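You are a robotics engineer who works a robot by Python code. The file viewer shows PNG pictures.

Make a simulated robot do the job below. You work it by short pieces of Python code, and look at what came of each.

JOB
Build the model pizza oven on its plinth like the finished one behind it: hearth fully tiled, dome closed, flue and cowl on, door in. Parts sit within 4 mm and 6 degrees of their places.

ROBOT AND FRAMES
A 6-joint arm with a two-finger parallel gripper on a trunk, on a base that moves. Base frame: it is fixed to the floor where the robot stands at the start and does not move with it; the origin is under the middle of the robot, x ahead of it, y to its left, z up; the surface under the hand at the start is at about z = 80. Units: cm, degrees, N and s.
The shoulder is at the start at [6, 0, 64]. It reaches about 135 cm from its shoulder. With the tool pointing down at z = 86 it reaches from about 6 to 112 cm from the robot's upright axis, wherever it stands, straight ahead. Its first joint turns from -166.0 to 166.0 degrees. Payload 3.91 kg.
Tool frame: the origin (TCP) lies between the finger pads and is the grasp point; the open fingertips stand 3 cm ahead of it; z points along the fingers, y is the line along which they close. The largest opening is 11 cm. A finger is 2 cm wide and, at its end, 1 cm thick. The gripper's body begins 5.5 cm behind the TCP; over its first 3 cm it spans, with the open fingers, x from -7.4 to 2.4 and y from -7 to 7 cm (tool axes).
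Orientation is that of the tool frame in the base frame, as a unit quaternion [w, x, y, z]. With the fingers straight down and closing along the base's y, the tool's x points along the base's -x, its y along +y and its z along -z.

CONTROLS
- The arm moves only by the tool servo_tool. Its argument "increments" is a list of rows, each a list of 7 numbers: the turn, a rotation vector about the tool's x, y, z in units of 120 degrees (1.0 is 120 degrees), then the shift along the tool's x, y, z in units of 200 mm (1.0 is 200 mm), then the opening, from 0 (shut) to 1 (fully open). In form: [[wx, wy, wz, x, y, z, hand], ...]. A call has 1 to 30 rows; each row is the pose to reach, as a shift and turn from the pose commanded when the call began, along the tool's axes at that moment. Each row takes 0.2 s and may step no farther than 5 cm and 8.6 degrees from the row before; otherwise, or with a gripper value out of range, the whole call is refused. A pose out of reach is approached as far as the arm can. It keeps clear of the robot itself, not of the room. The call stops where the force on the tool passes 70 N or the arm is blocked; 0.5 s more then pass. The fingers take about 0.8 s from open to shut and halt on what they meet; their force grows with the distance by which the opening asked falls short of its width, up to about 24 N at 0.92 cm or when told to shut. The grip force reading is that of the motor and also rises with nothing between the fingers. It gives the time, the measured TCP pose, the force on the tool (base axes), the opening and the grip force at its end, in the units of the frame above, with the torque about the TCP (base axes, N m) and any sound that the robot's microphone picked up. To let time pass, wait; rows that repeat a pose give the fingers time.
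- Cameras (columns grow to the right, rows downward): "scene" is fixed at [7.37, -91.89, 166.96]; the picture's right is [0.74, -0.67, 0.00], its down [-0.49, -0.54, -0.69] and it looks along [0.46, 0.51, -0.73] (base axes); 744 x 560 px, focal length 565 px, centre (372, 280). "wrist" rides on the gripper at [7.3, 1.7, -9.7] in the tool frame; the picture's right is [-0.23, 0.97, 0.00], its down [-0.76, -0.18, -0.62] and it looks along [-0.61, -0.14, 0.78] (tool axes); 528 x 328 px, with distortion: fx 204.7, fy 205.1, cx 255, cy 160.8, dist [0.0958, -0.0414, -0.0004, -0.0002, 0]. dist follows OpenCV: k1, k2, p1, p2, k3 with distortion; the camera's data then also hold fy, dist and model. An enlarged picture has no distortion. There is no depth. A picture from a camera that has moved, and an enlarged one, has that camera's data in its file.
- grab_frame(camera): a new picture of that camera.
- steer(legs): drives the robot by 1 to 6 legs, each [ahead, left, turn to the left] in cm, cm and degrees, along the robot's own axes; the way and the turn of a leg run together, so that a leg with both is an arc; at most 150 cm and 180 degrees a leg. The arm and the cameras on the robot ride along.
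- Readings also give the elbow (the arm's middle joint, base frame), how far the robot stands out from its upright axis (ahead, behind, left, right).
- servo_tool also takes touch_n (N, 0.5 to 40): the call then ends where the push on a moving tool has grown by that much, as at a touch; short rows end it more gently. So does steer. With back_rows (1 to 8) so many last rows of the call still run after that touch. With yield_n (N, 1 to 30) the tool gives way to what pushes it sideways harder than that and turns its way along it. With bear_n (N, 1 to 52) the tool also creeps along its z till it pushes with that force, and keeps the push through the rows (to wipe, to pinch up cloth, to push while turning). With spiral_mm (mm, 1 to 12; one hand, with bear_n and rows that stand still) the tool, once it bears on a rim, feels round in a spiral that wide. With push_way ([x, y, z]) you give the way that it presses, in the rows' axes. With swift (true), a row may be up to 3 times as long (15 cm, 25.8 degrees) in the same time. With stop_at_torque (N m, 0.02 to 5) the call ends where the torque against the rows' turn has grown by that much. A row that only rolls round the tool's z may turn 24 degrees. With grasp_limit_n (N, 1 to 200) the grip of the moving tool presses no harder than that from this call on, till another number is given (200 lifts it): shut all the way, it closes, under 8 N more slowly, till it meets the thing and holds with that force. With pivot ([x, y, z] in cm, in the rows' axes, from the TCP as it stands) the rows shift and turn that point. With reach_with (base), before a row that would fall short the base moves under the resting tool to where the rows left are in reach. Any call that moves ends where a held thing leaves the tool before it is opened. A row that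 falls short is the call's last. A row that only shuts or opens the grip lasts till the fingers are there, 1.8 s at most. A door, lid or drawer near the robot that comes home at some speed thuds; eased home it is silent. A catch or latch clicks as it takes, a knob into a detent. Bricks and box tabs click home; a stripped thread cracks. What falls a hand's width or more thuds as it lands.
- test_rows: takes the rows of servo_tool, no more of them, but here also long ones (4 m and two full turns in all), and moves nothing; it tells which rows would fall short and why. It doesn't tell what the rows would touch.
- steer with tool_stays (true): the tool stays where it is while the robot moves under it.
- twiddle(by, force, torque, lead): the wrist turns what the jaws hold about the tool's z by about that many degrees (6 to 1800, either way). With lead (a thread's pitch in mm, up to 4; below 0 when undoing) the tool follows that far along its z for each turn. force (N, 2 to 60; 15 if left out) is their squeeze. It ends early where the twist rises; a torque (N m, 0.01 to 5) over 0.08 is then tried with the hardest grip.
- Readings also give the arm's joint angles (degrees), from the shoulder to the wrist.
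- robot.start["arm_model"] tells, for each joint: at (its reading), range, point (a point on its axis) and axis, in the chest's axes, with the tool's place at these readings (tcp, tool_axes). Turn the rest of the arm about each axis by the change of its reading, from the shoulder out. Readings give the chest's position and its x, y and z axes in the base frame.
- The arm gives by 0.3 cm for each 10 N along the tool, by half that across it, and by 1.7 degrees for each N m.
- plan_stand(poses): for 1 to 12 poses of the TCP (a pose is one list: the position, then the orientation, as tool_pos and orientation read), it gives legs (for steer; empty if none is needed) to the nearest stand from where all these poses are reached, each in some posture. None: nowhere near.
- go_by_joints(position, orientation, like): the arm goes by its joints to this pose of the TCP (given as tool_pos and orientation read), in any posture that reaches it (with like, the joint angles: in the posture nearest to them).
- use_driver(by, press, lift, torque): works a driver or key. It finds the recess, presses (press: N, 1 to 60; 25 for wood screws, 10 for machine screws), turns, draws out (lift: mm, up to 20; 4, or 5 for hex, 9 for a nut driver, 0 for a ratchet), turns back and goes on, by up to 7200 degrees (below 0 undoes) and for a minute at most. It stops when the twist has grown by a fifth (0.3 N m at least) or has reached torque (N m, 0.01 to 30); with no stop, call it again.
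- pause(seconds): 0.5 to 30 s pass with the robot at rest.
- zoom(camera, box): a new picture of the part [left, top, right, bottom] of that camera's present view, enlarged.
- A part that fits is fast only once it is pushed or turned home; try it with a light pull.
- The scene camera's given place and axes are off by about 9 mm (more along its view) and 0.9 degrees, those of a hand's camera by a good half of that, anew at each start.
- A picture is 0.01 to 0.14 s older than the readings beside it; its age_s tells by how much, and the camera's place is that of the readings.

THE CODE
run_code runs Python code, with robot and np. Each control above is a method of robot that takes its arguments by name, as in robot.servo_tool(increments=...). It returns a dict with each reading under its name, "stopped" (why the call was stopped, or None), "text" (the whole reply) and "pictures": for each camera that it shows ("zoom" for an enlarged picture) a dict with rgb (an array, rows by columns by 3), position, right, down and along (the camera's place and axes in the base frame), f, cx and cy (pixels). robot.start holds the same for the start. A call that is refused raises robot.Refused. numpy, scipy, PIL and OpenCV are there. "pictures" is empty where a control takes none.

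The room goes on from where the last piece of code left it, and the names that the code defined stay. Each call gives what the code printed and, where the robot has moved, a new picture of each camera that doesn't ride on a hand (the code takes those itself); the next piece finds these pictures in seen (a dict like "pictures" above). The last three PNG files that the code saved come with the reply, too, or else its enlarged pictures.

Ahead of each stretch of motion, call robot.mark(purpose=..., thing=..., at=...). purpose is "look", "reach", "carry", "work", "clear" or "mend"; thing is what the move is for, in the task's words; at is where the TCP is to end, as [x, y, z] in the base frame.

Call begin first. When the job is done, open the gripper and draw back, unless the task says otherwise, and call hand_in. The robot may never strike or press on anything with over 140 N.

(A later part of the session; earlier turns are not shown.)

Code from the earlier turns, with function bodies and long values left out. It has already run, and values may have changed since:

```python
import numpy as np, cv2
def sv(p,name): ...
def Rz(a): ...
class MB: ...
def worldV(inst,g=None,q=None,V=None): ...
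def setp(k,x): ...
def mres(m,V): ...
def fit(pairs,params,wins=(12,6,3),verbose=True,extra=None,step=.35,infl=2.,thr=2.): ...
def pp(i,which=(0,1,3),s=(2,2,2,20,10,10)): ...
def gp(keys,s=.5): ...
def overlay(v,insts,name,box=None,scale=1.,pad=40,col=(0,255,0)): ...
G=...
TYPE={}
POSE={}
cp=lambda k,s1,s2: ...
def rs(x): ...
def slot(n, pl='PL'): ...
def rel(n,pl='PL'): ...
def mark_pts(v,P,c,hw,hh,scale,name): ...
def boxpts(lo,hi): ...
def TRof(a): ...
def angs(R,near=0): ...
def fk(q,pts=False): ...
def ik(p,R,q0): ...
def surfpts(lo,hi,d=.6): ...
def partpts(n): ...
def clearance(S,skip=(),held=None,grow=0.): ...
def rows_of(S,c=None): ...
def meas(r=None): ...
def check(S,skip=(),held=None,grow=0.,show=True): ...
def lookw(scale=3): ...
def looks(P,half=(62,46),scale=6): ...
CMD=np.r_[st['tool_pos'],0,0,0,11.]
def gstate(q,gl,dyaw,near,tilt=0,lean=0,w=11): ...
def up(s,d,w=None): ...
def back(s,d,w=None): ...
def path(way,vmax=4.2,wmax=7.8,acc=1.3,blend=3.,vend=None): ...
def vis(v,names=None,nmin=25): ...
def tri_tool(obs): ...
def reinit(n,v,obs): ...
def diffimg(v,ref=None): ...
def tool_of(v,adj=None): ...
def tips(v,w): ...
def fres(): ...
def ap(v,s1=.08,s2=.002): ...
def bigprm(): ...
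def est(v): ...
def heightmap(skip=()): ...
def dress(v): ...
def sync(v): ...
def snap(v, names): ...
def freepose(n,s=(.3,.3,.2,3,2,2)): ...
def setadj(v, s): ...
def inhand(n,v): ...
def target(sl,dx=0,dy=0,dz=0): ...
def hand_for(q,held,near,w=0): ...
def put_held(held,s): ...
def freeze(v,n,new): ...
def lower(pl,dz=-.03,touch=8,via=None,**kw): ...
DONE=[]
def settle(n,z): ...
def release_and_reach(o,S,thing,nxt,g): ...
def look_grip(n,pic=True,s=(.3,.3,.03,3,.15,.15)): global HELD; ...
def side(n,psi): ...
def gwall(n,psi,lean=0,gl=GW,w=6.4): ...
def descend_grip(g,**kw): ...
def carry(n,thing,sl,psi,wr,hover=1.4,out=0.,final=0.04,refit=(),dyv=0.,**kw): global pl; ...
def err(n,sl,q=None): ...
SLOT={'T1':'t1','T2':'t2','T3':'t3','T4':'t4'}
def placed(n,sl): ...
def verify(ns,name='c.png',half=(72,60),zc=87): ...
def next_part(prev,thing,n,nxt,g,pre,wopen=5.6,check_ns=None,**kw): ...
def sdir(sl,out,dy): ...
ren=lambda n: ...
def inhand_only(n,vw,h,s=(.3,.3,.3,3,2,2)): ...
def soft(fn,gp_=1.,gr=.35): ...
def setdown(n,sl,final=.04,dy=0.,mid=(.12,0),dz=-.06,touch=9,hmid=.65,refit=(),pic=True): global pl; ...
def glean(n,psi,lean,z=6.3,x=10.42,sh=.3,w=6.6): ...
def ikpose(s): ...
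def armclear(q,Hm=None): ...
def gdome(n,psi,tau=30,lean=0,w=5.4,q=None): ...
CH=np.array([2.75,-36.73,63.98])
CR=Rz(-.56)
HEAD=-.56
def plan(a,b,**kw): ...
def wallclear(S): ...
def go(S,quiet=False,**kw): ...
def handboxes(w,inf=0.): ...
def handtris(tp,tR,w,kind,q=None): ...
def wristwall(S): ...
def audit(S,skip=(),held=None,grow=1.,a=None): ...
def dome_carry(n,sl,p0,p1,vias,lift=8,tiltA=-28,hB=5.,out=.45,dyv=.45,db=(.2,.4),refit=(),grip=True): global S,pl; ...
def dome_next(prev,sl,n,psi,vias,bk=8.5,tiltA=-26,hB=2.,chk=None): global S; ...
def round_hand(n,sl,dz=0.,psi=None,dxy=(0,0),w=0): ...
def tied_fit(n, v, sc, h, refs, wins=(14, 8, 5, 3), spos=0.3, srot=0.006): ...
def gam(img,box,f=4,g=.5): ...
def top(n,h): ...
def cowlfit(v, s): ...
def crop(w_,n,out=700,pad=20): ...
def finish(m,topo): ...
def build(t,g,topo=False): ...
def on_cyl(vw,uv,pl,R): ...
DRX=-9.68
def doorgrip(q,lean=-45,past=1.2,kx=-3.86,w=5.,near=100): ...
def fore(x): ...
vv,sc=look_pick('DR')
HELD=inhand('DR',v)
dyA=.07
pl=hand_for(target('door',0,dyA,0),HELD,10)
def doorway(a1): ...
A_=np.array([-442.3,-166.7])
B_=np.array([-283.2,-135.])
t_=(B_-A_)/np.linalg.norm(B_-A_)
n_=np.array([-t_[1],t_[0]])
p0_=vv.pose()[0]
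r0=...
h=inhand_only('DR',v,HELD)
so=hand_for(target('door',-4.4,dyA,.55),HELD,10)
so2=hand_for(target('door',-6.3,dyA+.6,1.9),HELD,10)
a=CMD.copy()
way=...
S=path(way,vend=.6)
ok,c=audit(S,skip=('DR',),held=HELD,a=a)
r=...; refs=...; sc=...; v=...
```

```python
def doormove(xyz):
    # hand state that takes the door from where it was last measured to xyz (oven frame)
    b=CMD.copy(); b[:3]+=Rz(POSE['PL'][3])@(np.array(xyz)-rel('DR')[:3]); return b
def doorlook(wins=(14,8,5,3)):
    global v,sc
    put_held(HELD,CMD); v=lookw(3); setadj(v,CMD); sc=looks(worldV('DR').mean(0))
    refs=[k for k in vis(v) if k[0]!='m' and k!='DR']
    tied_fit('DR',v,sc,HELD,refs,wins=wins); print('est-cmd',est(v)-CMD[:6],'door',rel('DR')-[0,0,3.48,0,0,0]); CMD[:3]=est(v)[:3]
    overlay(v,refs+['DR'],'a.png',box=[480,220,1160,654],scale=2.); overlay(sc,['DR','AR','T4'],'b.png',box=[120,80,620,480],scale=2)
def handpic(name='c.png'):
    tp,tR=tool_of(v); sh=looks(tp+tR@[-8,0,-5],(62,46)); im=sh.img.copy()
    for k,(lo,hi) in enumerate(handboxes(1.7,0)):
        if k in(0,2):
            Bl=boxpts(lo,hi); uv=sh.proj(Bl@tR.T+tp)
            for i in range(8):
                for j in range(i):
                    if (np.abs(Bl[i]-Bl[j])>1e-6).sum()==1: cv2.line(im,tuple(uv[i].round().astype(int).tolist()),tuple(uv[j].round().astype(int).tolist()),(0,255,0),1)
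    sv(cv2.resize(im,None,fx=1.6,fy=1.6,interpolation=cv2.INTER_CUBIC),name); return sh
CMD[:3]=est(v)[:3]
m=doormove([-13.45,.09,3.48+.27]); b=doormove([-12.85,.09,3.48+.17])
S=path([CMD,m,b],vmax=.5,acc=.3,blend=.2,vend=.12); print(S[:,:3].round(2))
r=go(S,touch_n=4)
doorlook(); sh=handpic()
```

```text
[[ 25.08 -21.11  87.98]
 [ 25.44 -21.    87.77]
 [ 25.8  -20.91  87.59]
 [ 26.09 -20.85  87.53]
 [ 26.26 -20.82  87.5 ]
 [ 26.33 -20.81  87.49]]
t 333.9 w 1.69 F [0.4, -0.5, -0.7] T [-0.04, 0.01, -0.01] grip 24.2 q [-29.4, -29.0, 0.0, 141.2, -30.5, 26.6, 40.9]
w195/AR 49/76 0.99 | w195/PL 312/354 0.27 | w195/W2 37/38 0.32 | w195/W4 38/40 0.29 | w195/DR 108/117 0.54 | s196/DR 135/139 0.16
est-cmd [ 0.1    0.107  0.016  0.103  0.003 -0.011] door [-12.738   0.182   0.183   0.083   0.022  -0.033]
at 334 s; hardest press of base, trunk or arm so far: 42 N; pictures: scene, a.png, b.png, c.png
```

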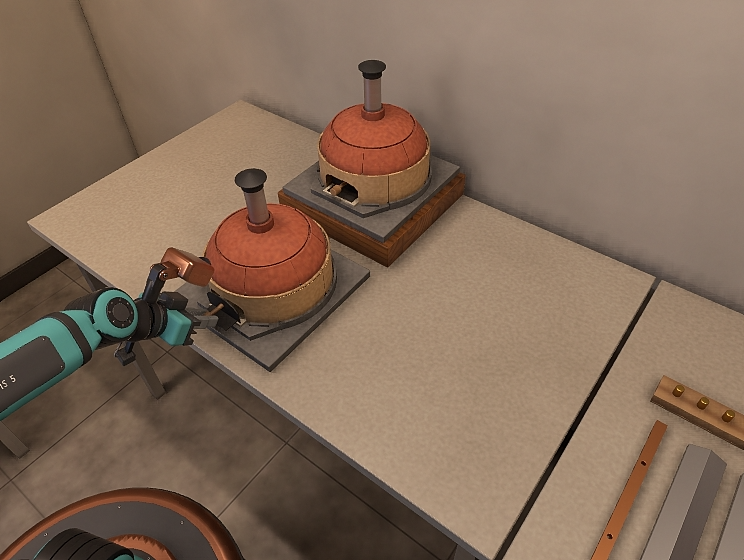

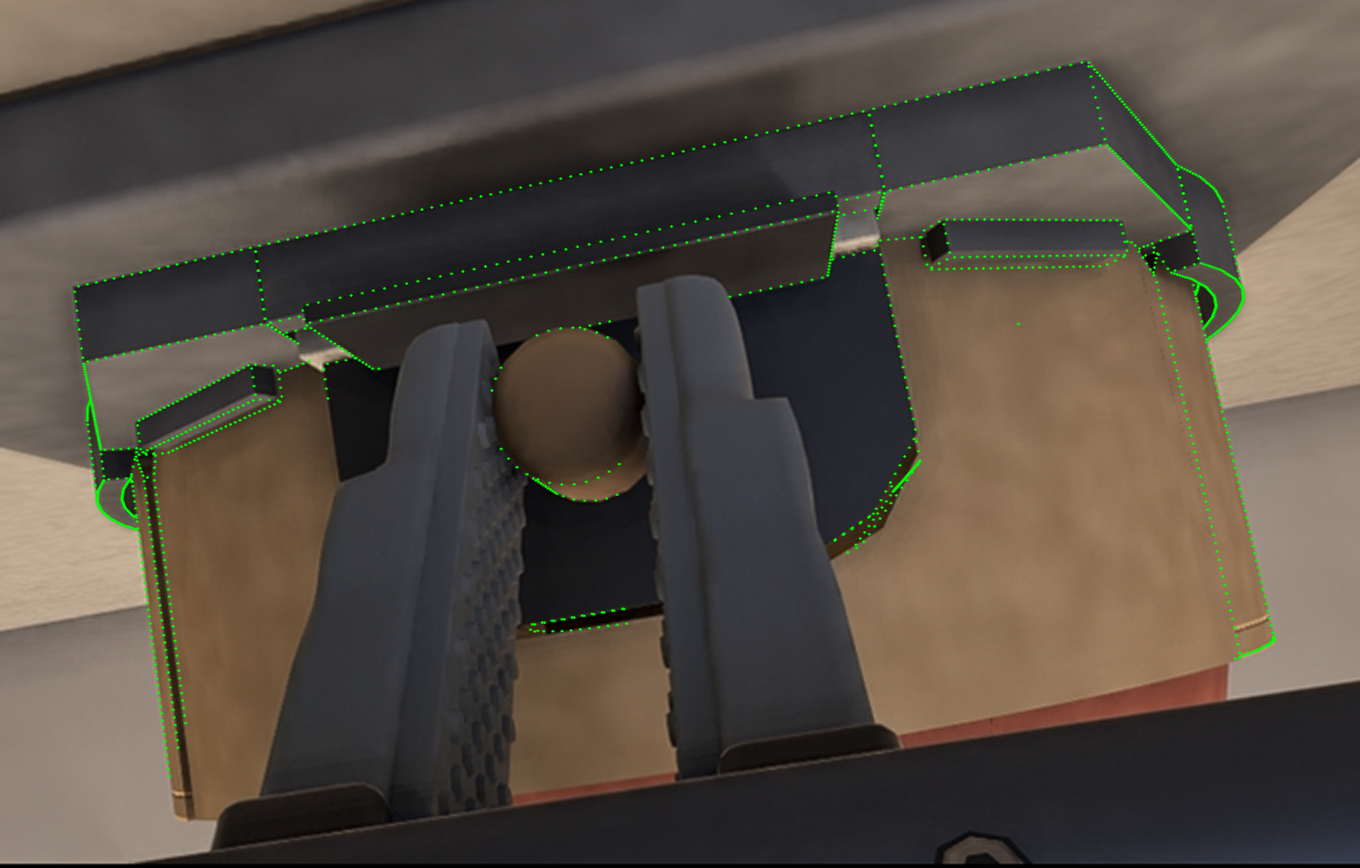

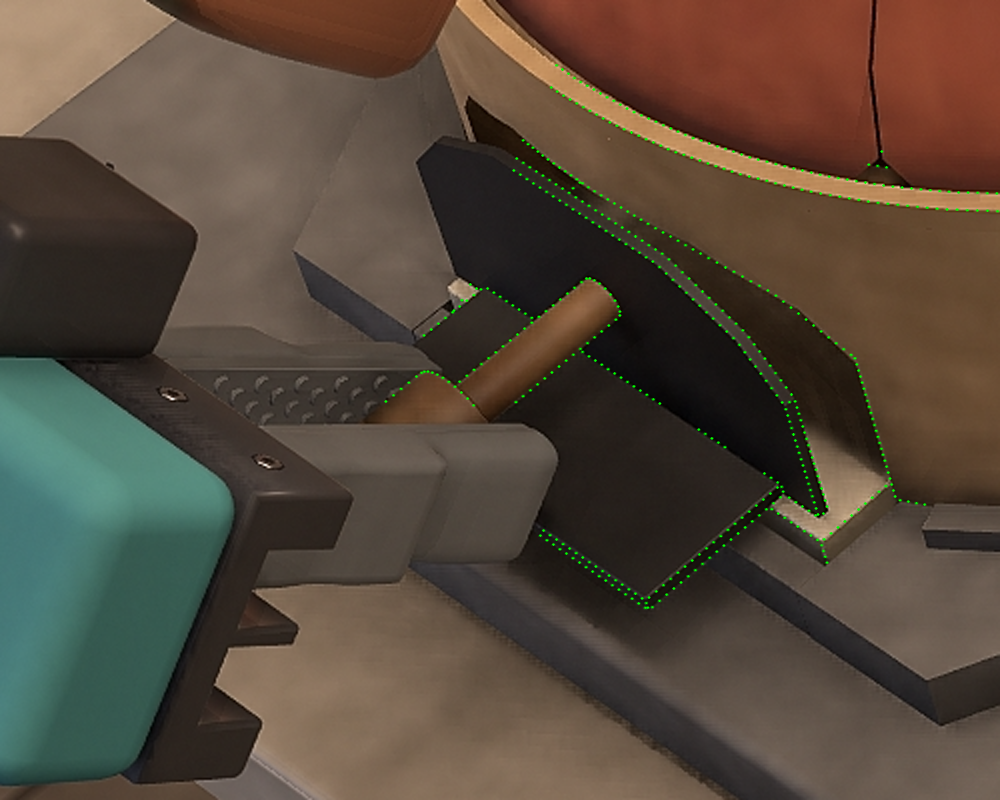

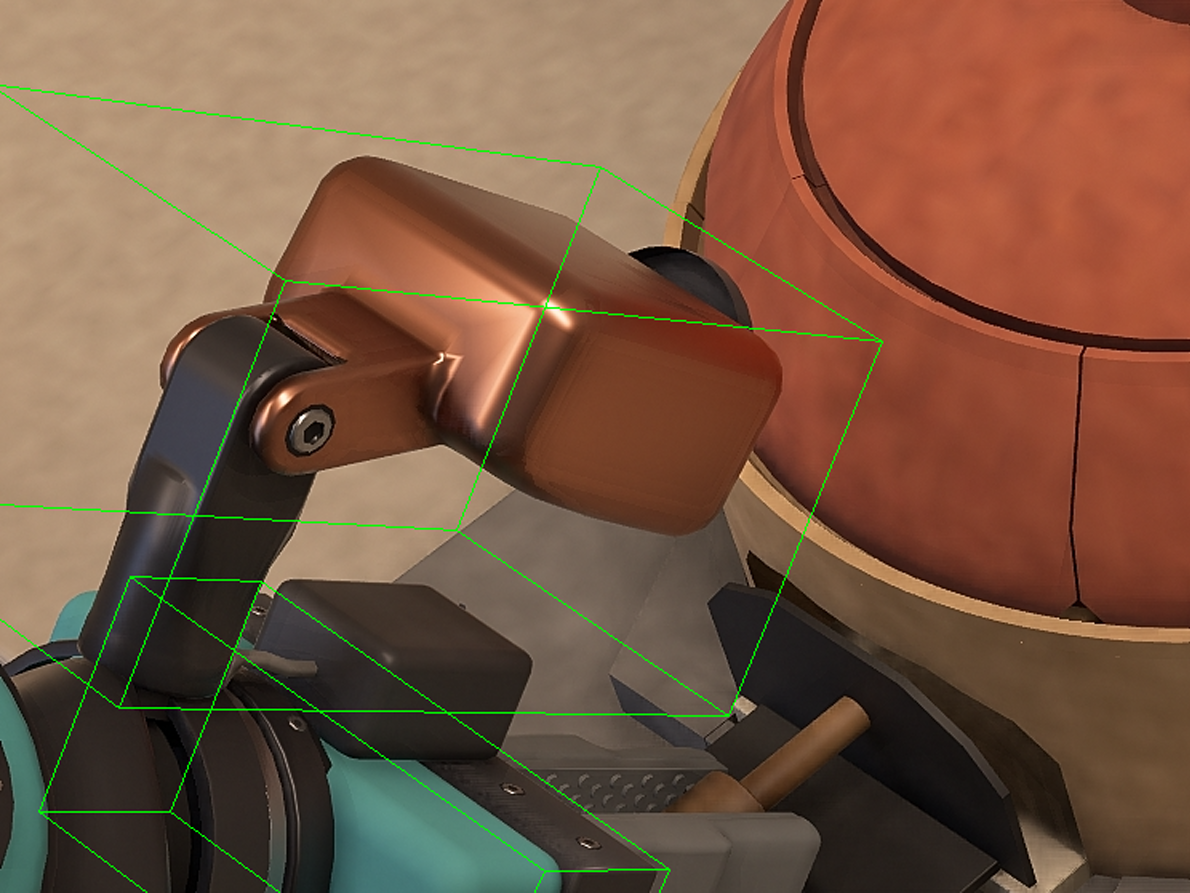

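```python
m=doormove([-12.35,.09,3.48+.15]); b=doormove([DRX-.04,.05,3.48+.13])
S=path([CMD,m,b],vmax=.45,acc=.25,blend=.2,vend=.1); print(S[:,:3].round(2))
r=go(S,touch_n=4)
doorlook(); sh=handpic()
```

```text
[[ 26.56 -20.71  87.5 ]
 [ 26.92 -20.7   87.47]
 [ 27.35 -20.63  87.47]
 [ 27.79 -20.56  87.47]
 [ 28.22 -20.48  87.46]
 [ 28.63 -20.41  87.46]
 [ 28.97 -20.36  87.46]
 [ 29.21 -20.31  87.46]
 [ 29.36 -20.29  87.46]
 [ 29.42 -20.28  87.45]]
t 336.5 w 1.69 F [0.8, -0.5, -0.5] T [0.02, 0.02, -0.01] grip 23.5 q [-27.4, -25.7, 0.0, 139.4, -29.5, 24.3, 38.9]
w198/AR 64/96 0.77 | w198/PL 332/388 0.26 | w198/T4 42/50 0.72 | w198/W4 47/48 0.49 | w198/DR 111/113 0.37 | s199/DR 35/36 0.39
est-cmd [-0.092 -0.069 -0.014  0.046 -0.018 -0.036] door [-9.815 -0.006  0.11   0.025 -0.002 -0.08 ]
at 337 s; hardest press of base, trunk or arm so far: 42 N; pictures: scene, a.png, b.png, c.png
```

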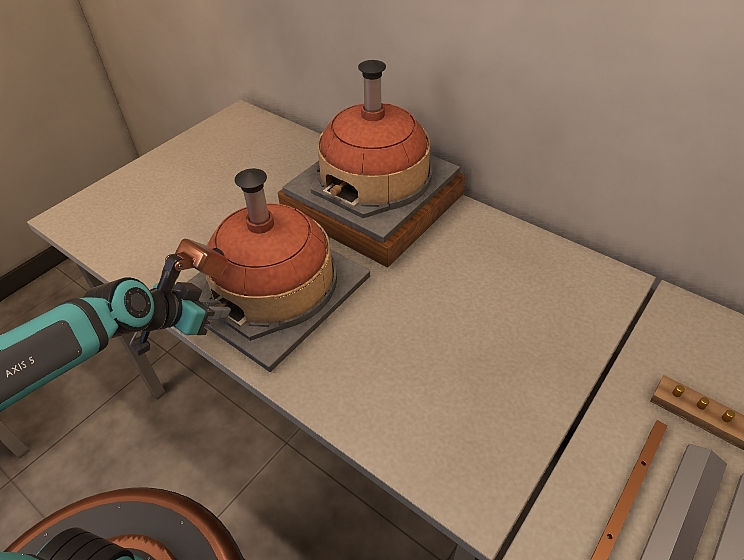

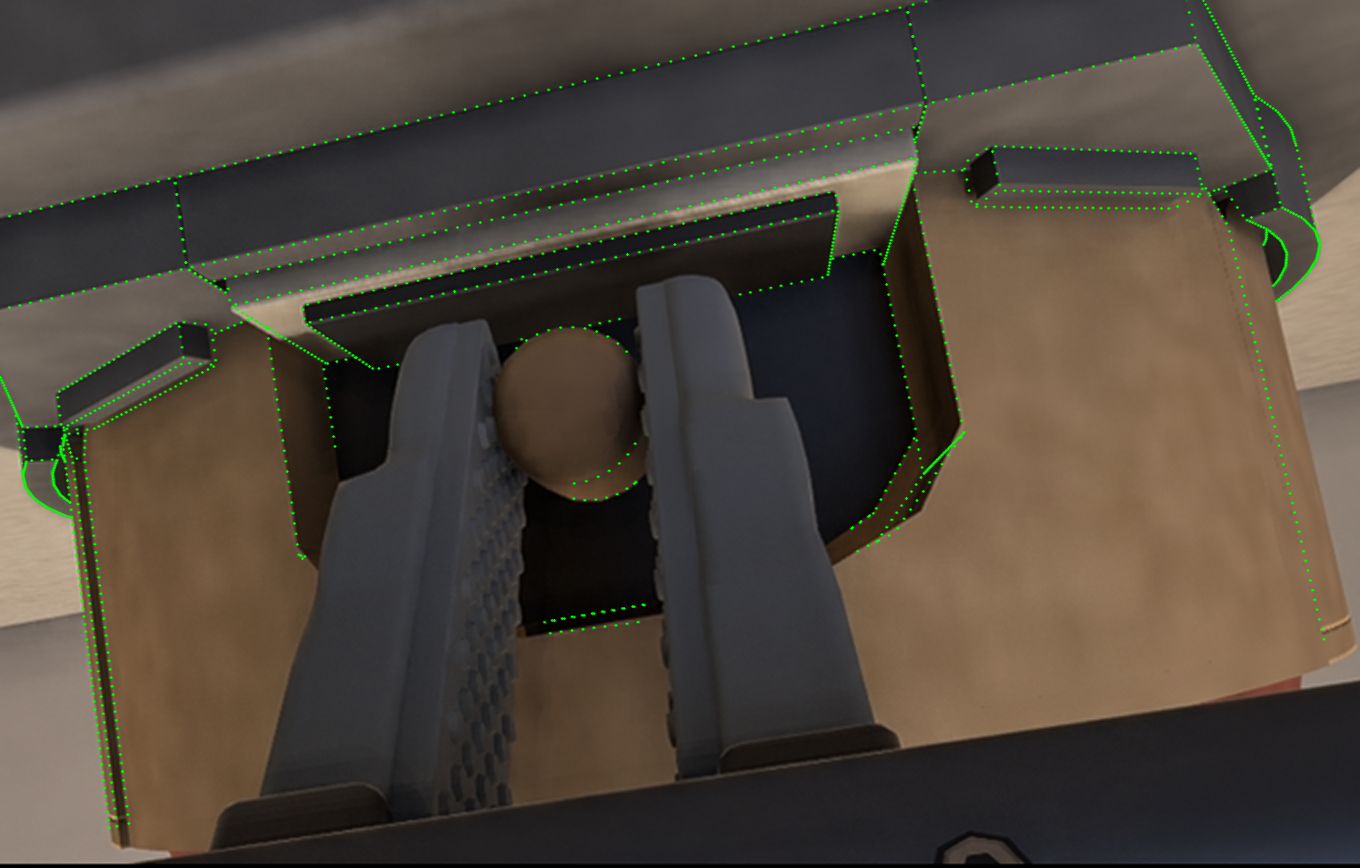

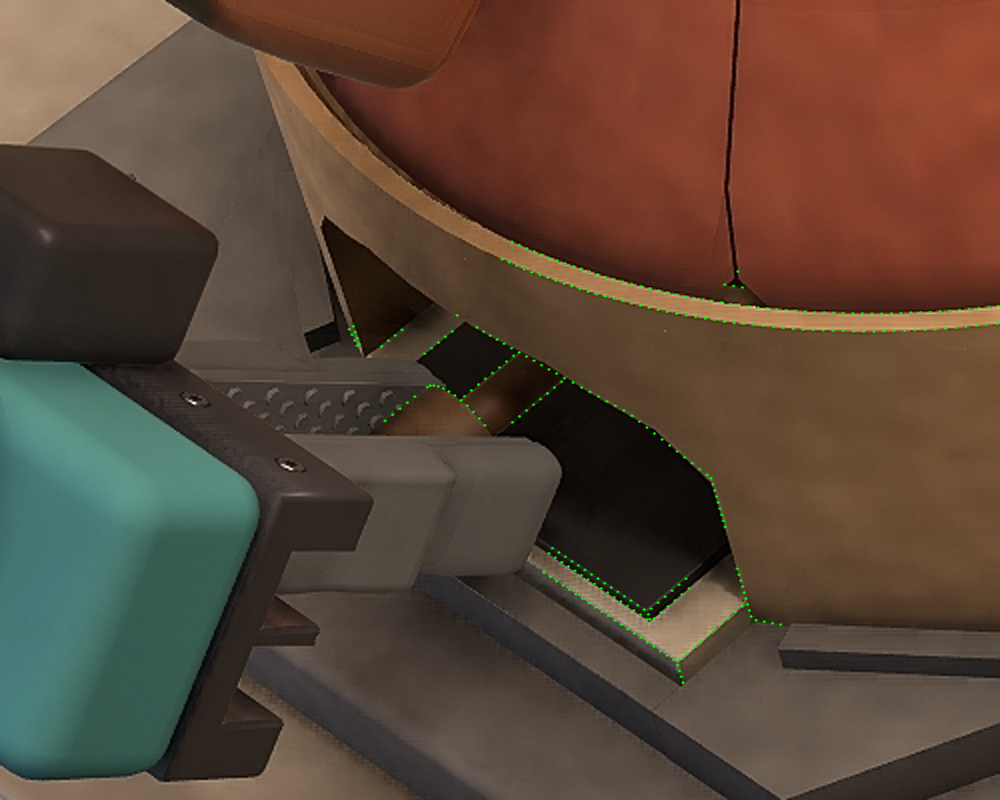

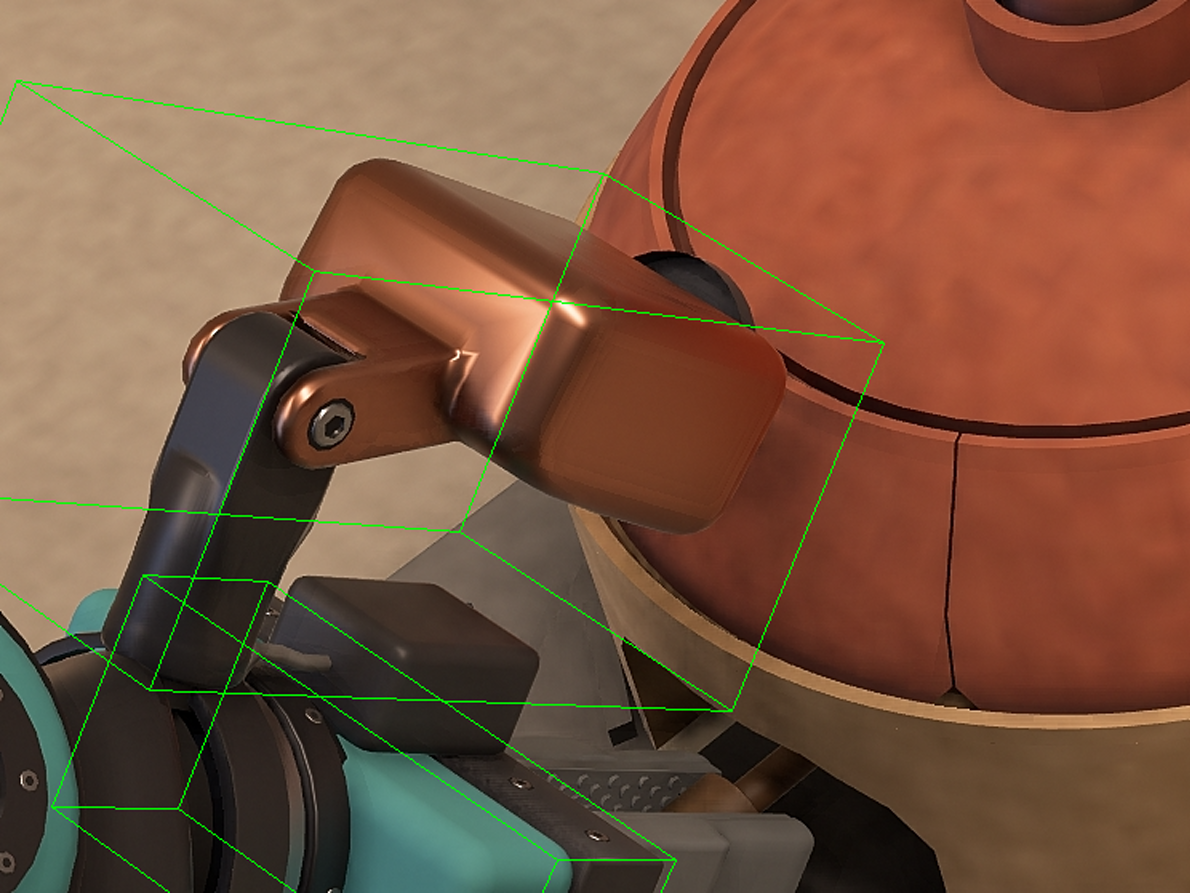

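```python
m=doormove([DRX+.01,.03,3.48+.09]); b=doormove([DRX+.01,.03,3.48-.12])
S=np.array([(CMD+m)/2,m,m+(b-m)*.4,m+(b-m)*.75,b]); print(S[:,:3].round(2))
r=go(S,touch_n=3)
doorlook(); print(inhand_only('DR',v,HELD))
```

```text
[[ 29.39 -20.32  87.43]
 [ 29.46 -20.29  87.42]
 [ 29.46 -20.29  87.34]
 [ 29.46 -20.29  87.26]
 [ 29.46 -20.29  87.21]]
STOPPED clock: 338.1
tool_pos: [29.5, -20.04, 87.37]
orientation: [0.39, -0.084, 0.916, 0.037]
force: [0.5, 0.0, 0.6]
torque: [0.0, 0.0, 0.0]
width: 1.69
gripper_force: 24.3
joint angles: [-27.5, -25.5, 0.0, 139.3, -29.9, 24.2, 39.3]
elbow: [-31.5, -46.15, 119.41]
joints allow a turn about the tool's z of: [130.0, -210.0]
robot x, y, heading: [-18.34, -36.56, -0.9]
stands out: [53.3, 30.5, 30.5, 30.5]
chest position: [-12.36, -36.59, 64.0]
chest axes: [[0.9999, -0.01, -0.0009], [0.01, 0.9999, 0.0001], [0.0009, -0.0001, 1.0]]
hardest press of base, trunk or arm so far: 42 N
stops so far: 2
stopped in row 5: the force on the tool changed by as much as was asked; the commanded pose now lies on the row's line, as far along as the tool got
w201/AR 65/97 0.68 | w201/PL 333/387 0.26 | w201/T4 41/47 0.77 | w201/W4 44/46 0.50 | w201/DR 108/112 0.38 | s202/DR 32/33 0.52
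est-cmd [-0.005 -0.163  0.067 -0.109  0.025  0.071] door [-9.615  0.104  0.109  0.037 -0.006 -0.114]
w201/DR 108/111 0.18
('DR', array([[-0.694,  0.004, -0.72 ],
       [ 0.001,  1.   ,  0.004],
       [ 0.72 ,  0.002, -0.694]]), array([-0.978,  0.   ,  6.44 ]))
at 338 s; hardest press of base, trunk or arm so far: 42 N; pictures: scene, a.png, b.png
```

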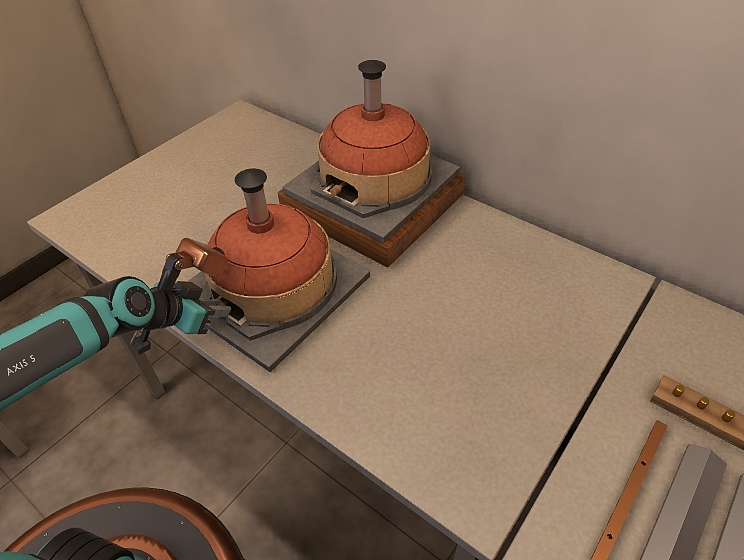

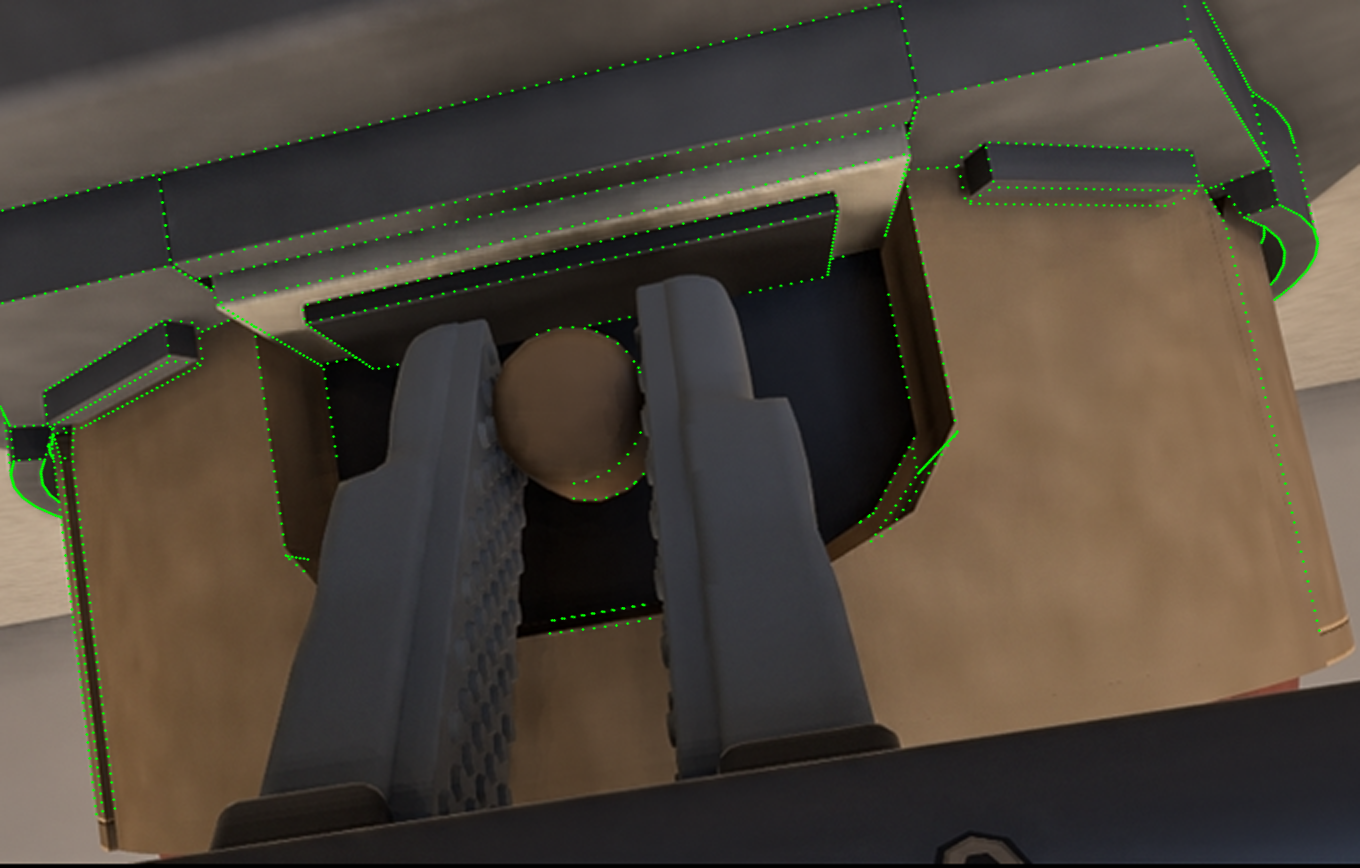

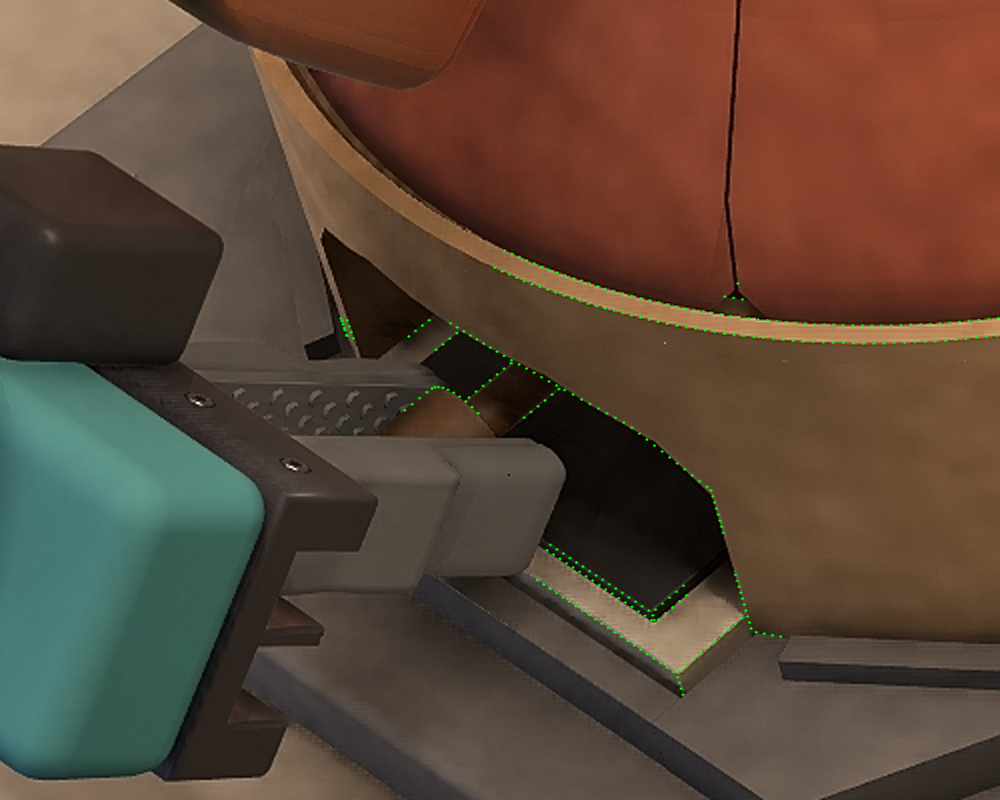

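```python
o=CMD.copy(); o[6]=4.
b1=back(o,4.); b2=back(o,16.); b2[6]=11.; b2[2]+=2
S=path([o,b1,b2],vmax=3.2,acc=.8)
print(S.round(1))
ok,c=audit(S,skip=('DR',),a=o)
if ok:
    robot.mark(purpose='clear',thing='door',at=b2[:3].round(1).tolist())
    r=go([o],quiet=True); print(r['stopped'],r['width'],r['force'])
    if not r['stopped']: r=go(S)
    POSE['DR'][2]=POSE['PL'][2]+3.48; POSE['DR'][4:]=0; SLOT['DR']='door'; DONE.append('DR')
    v=lookw(3); setadj(v,CMD); sc=looks(worldV('DR').mean(0))
    refs=[k for k in vis(v) if k[0]!='m' and k!='DR']; print(refs)
    fit([(v,k) for k in refs],[(('a',v,i),None,.3 if i<3 else .006) for i in range(6)],wins=(14,8,5,3))
    fit([(v,k) for k in refs]+[(v,'DR'),(sc,'DR')],[(('a',v,i),None,.3 if i<3 else .006) for i in range(6)]+freepose('DR',(.3,.3,.2,3,2,2)),wins=(8,5,3,2))
    print('door',rel('DR'))
    overlay(v,refs+['DR'],'a.png',box=[300,0,1300,654],scale=1.4); overlay(sc,['DR','AR','T4'],'b.png',box=[120,80,620,480],scale=2)
```

```text
[[ 29.2 -20.3  87.7  10.5   0.1 -46.1   4. ]
 [ 28.4 -20.4  88.5  10.5   0.1 -46.1   4. ]
 [ 27.2 -20.6  89.7  10.5   0.1 -46.1   4.2]
 [ 25.6 -20.9  91.5  10.5   0.1 -46.1   5. ]
 [ 23.8 -21.3  93.7  10.5   0.1 -46.1   6.4]
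 [ 22.1 -21.6  95.8  10.5   0.1 -46.1   7.8]
 [ 20.7 -21.9  97.5  10.5   0.1 -46.1   8.9]
 [ 19.6 -22.1  98.8  10.5   0.1 -46.1   9.8]
 [ 18.8 -22.2  99.7  10.5   0.1 -46.1  10.5]
 [ 18.3 -22.3 100.3  10.5   0.1 -46.1  10.8]
 [ 18.2 -22.3 100.5  10.5   0.1 -46.1  11. ]]
11 rows; every row is in reach ; j5 max 47, j6 34..37, elbow min 133, arm clear 13.9, wrist-wall 73.0
   clearance [-6.0, -3.6, 4.7, 7.4, 10.8, 12.9, 14.6, 15.9, 16.8, 17.4, 17.6]
None 3.99 [0.3, 0.2, -0.3]
t 342.4 w 10.82 F [0.8, -0.5, 0.4] T [0.0, -0.01, -0.02] grip 0.1 q [-37.0, -40.6, 0.0, 132.7, -25.4, 47.7, 36.5]
['AR', 'D1', 'D3', 'D5', 'D6', 'D7', 'PL', 'T4', 'W2', 'W4', 'CAP']
w203/AR 217/246 0.21 | w203/D1 46/54 0.68 | w203/D3 71/72 0.20 | w203/D5 83/89 0.34 | w203/D6 63/72 0.54 | w203/D7 53/57 0.50 | w203/PL 422/472 0.36 | w203/T4 50/51 0.26 | w203/W2 72/77 0.40 | w203/W4 106/112 0.74 | w203/CAP 188/220 0.28
w203/AR 218/245 0.18 | w203/D1 48/54 0.62 | w203/D3 71/72 0.26 | w203/D5 85/89 0.35 | w203/D6 66/72 0.52 | w203/D7 54/57 0.52 | w203/PL 424/473 0.36 | w203/T4 50/52 0.26 | w203/W2 73/77 0.42 | w203/W4 106/112 0.71 | w203/CAP 189/220 0.24 | w203/DR 143/149 0.29 | s204/DR 80/87 0.26
door [-9.643  0.049  3.555 -0.015 -0.098  0.373]
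at 342 s; hardest press of base, trunk or arm so far: 42 N; pictures: scene, a.png, b.png
```

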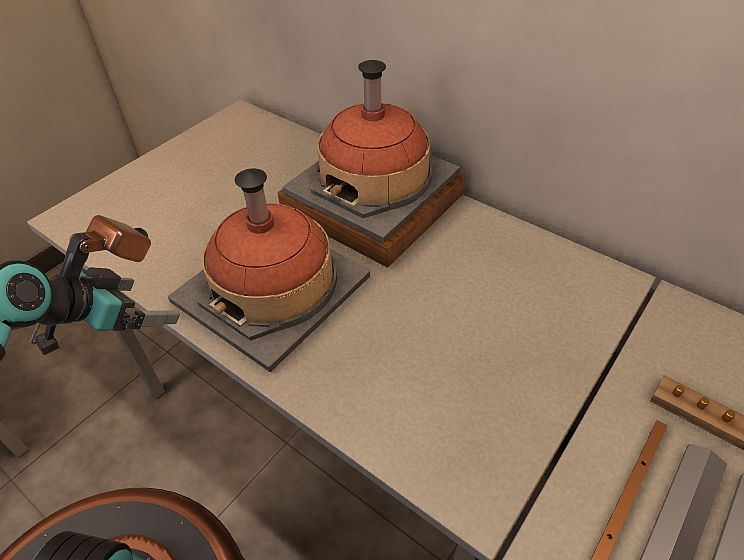

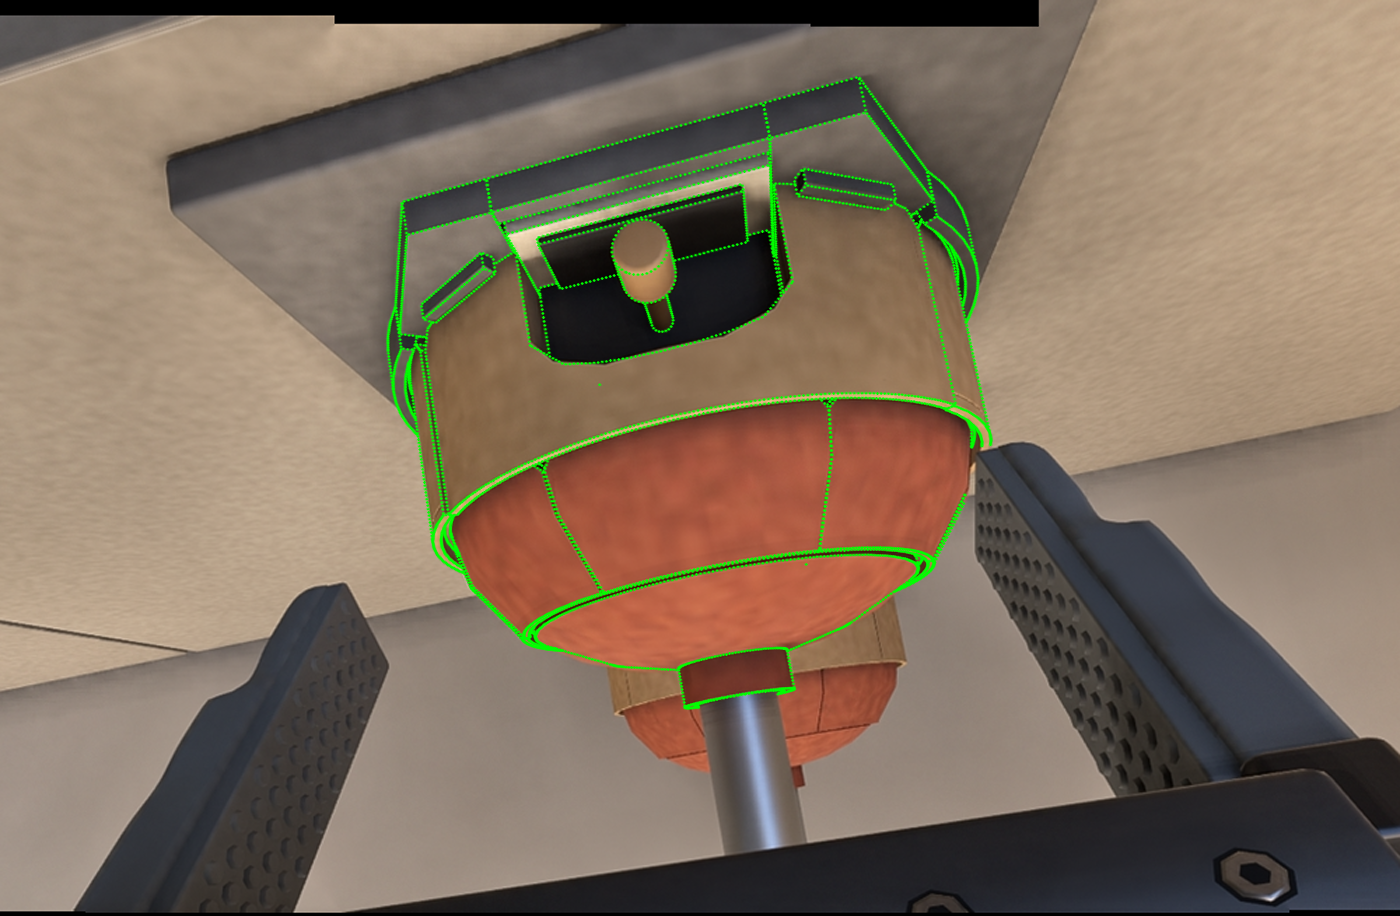

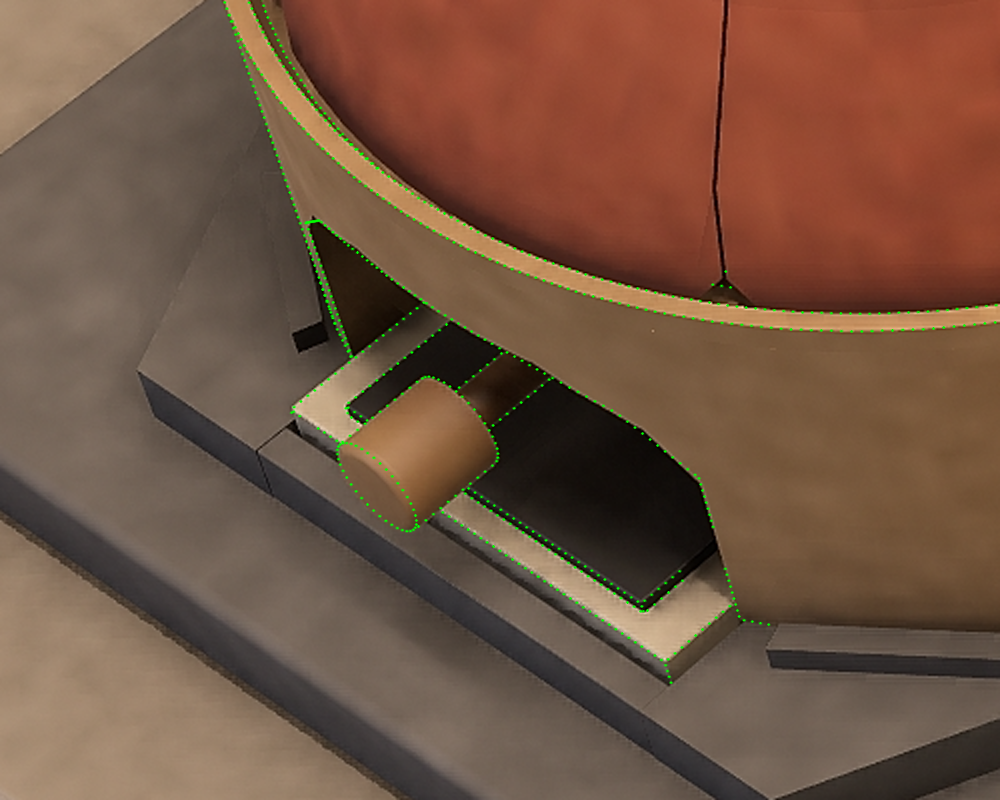

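```python
c0=np.r_[POSE['PL'][:2],G['zt']+12]
s1=looks(c0,(112,112),4); s2=looks(np.r_[POSE['mPL'][:2],G['zt']+18],(112,112),4)
print(s1.img.shape,s2.img.shape)
h_=min(s1.img.shape[0],s2.img.shape[0]); sv(np.concatenate([s1.img[:h_],s2.img[:h_]],1),'a.png')
sa=looks(np.r_[POSE['PL'][:2],G['zt']+20],(62,46)); sb=looks(np.r_[POSE['PL'][:2],G['zt']+8],(72,60))
names=[k for k in DONE]
seen_=[k for k in names if k in vis(sb,names,15)+vis(sa,names,15)+vis(v,names,15)]
prs=[(w_,k) for w_ in(sa,sb,v) for k in vis(w_,names+['PL'],15)]
prm=[(('a',v,i),None,.3 if i<3 else .006) for i in range(6)]
for k in seen_: prm+=pp(k,(0,1) if TYPE[k] in('cap','flue','cowl') else (0,1,3),(.15,.15,.15,1))
fit(prs,prm,wins=(5,3,2),verbose=False)
for k in names:
    q=slot(SLOT[k]); d=POSE[k][:3]-q[:3]; dy=(POSE[k][3]-q[3]+180)%360-180
    print(k,SLOT[k],'seen now' if k in seen_ else 'as last measured','off %.1f mm'%(10*np.linalg.norm(d)),'' if TYPE[k] in('cap','flue','cowl') else 'yaw %.1f'%dy)
overlay(sa,vis(sa,names,15),'b.png',box=[0,0,744,558],scale=1.4); overlay(sb,vis(sb,names,15),'c.png',scale=1.4)
```

```text
(900, 896, 3) (900, 896, 3)
T3 t3 as last measured off 0.5 mm yaw -0.1
T1 t1 as last measured off 1.1 mm yaw -0.2
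T2 t2 as last measured off 0.3 mm yaw -0.2
T4 t4 seen now off 0.5 mm yaw 0.2
W2 w2 seen now off 0.5 mm yaw -0.2
W5 w1 as last measured off 0.3 mm yaw -0.1
AR arch seen now off 1.3 mm yaw 0.2
W1 w0 as last measured off 0.8 mm yaw -0.3
W4 w-2 seen now off 0.5 mm yaw -0.2
W3 w-1 seen now off 0.5 mm yaw -0.1
D1 d-2 seen now off 1.2 mm yaw -0.6
D6 d-1 seen now off 1.0 mm yaw -0.1
D3 d0 seen now off 0.9 mm yaw -0.0
D5 d1 seen now off 0.4 mm yaw -0.3
D7 d2 seen now off 1.0 mm yaw -0.3
D4 d3 seen now off 1.3 mm yaw 0.0
D2 d-3 seen now off 0.6 mm yaw -0.0
CAP cap seen now off 0.3 mm 
FL flue seen now off 0.9 mm 
CW cowl seen now off 0.5 mm 
DR door seen now off 1.0 mm yaw 0.0
at 342 s; hardest press of base, trunk or arm so far: 42 N; pictures: a.png, b.png, c.png
```

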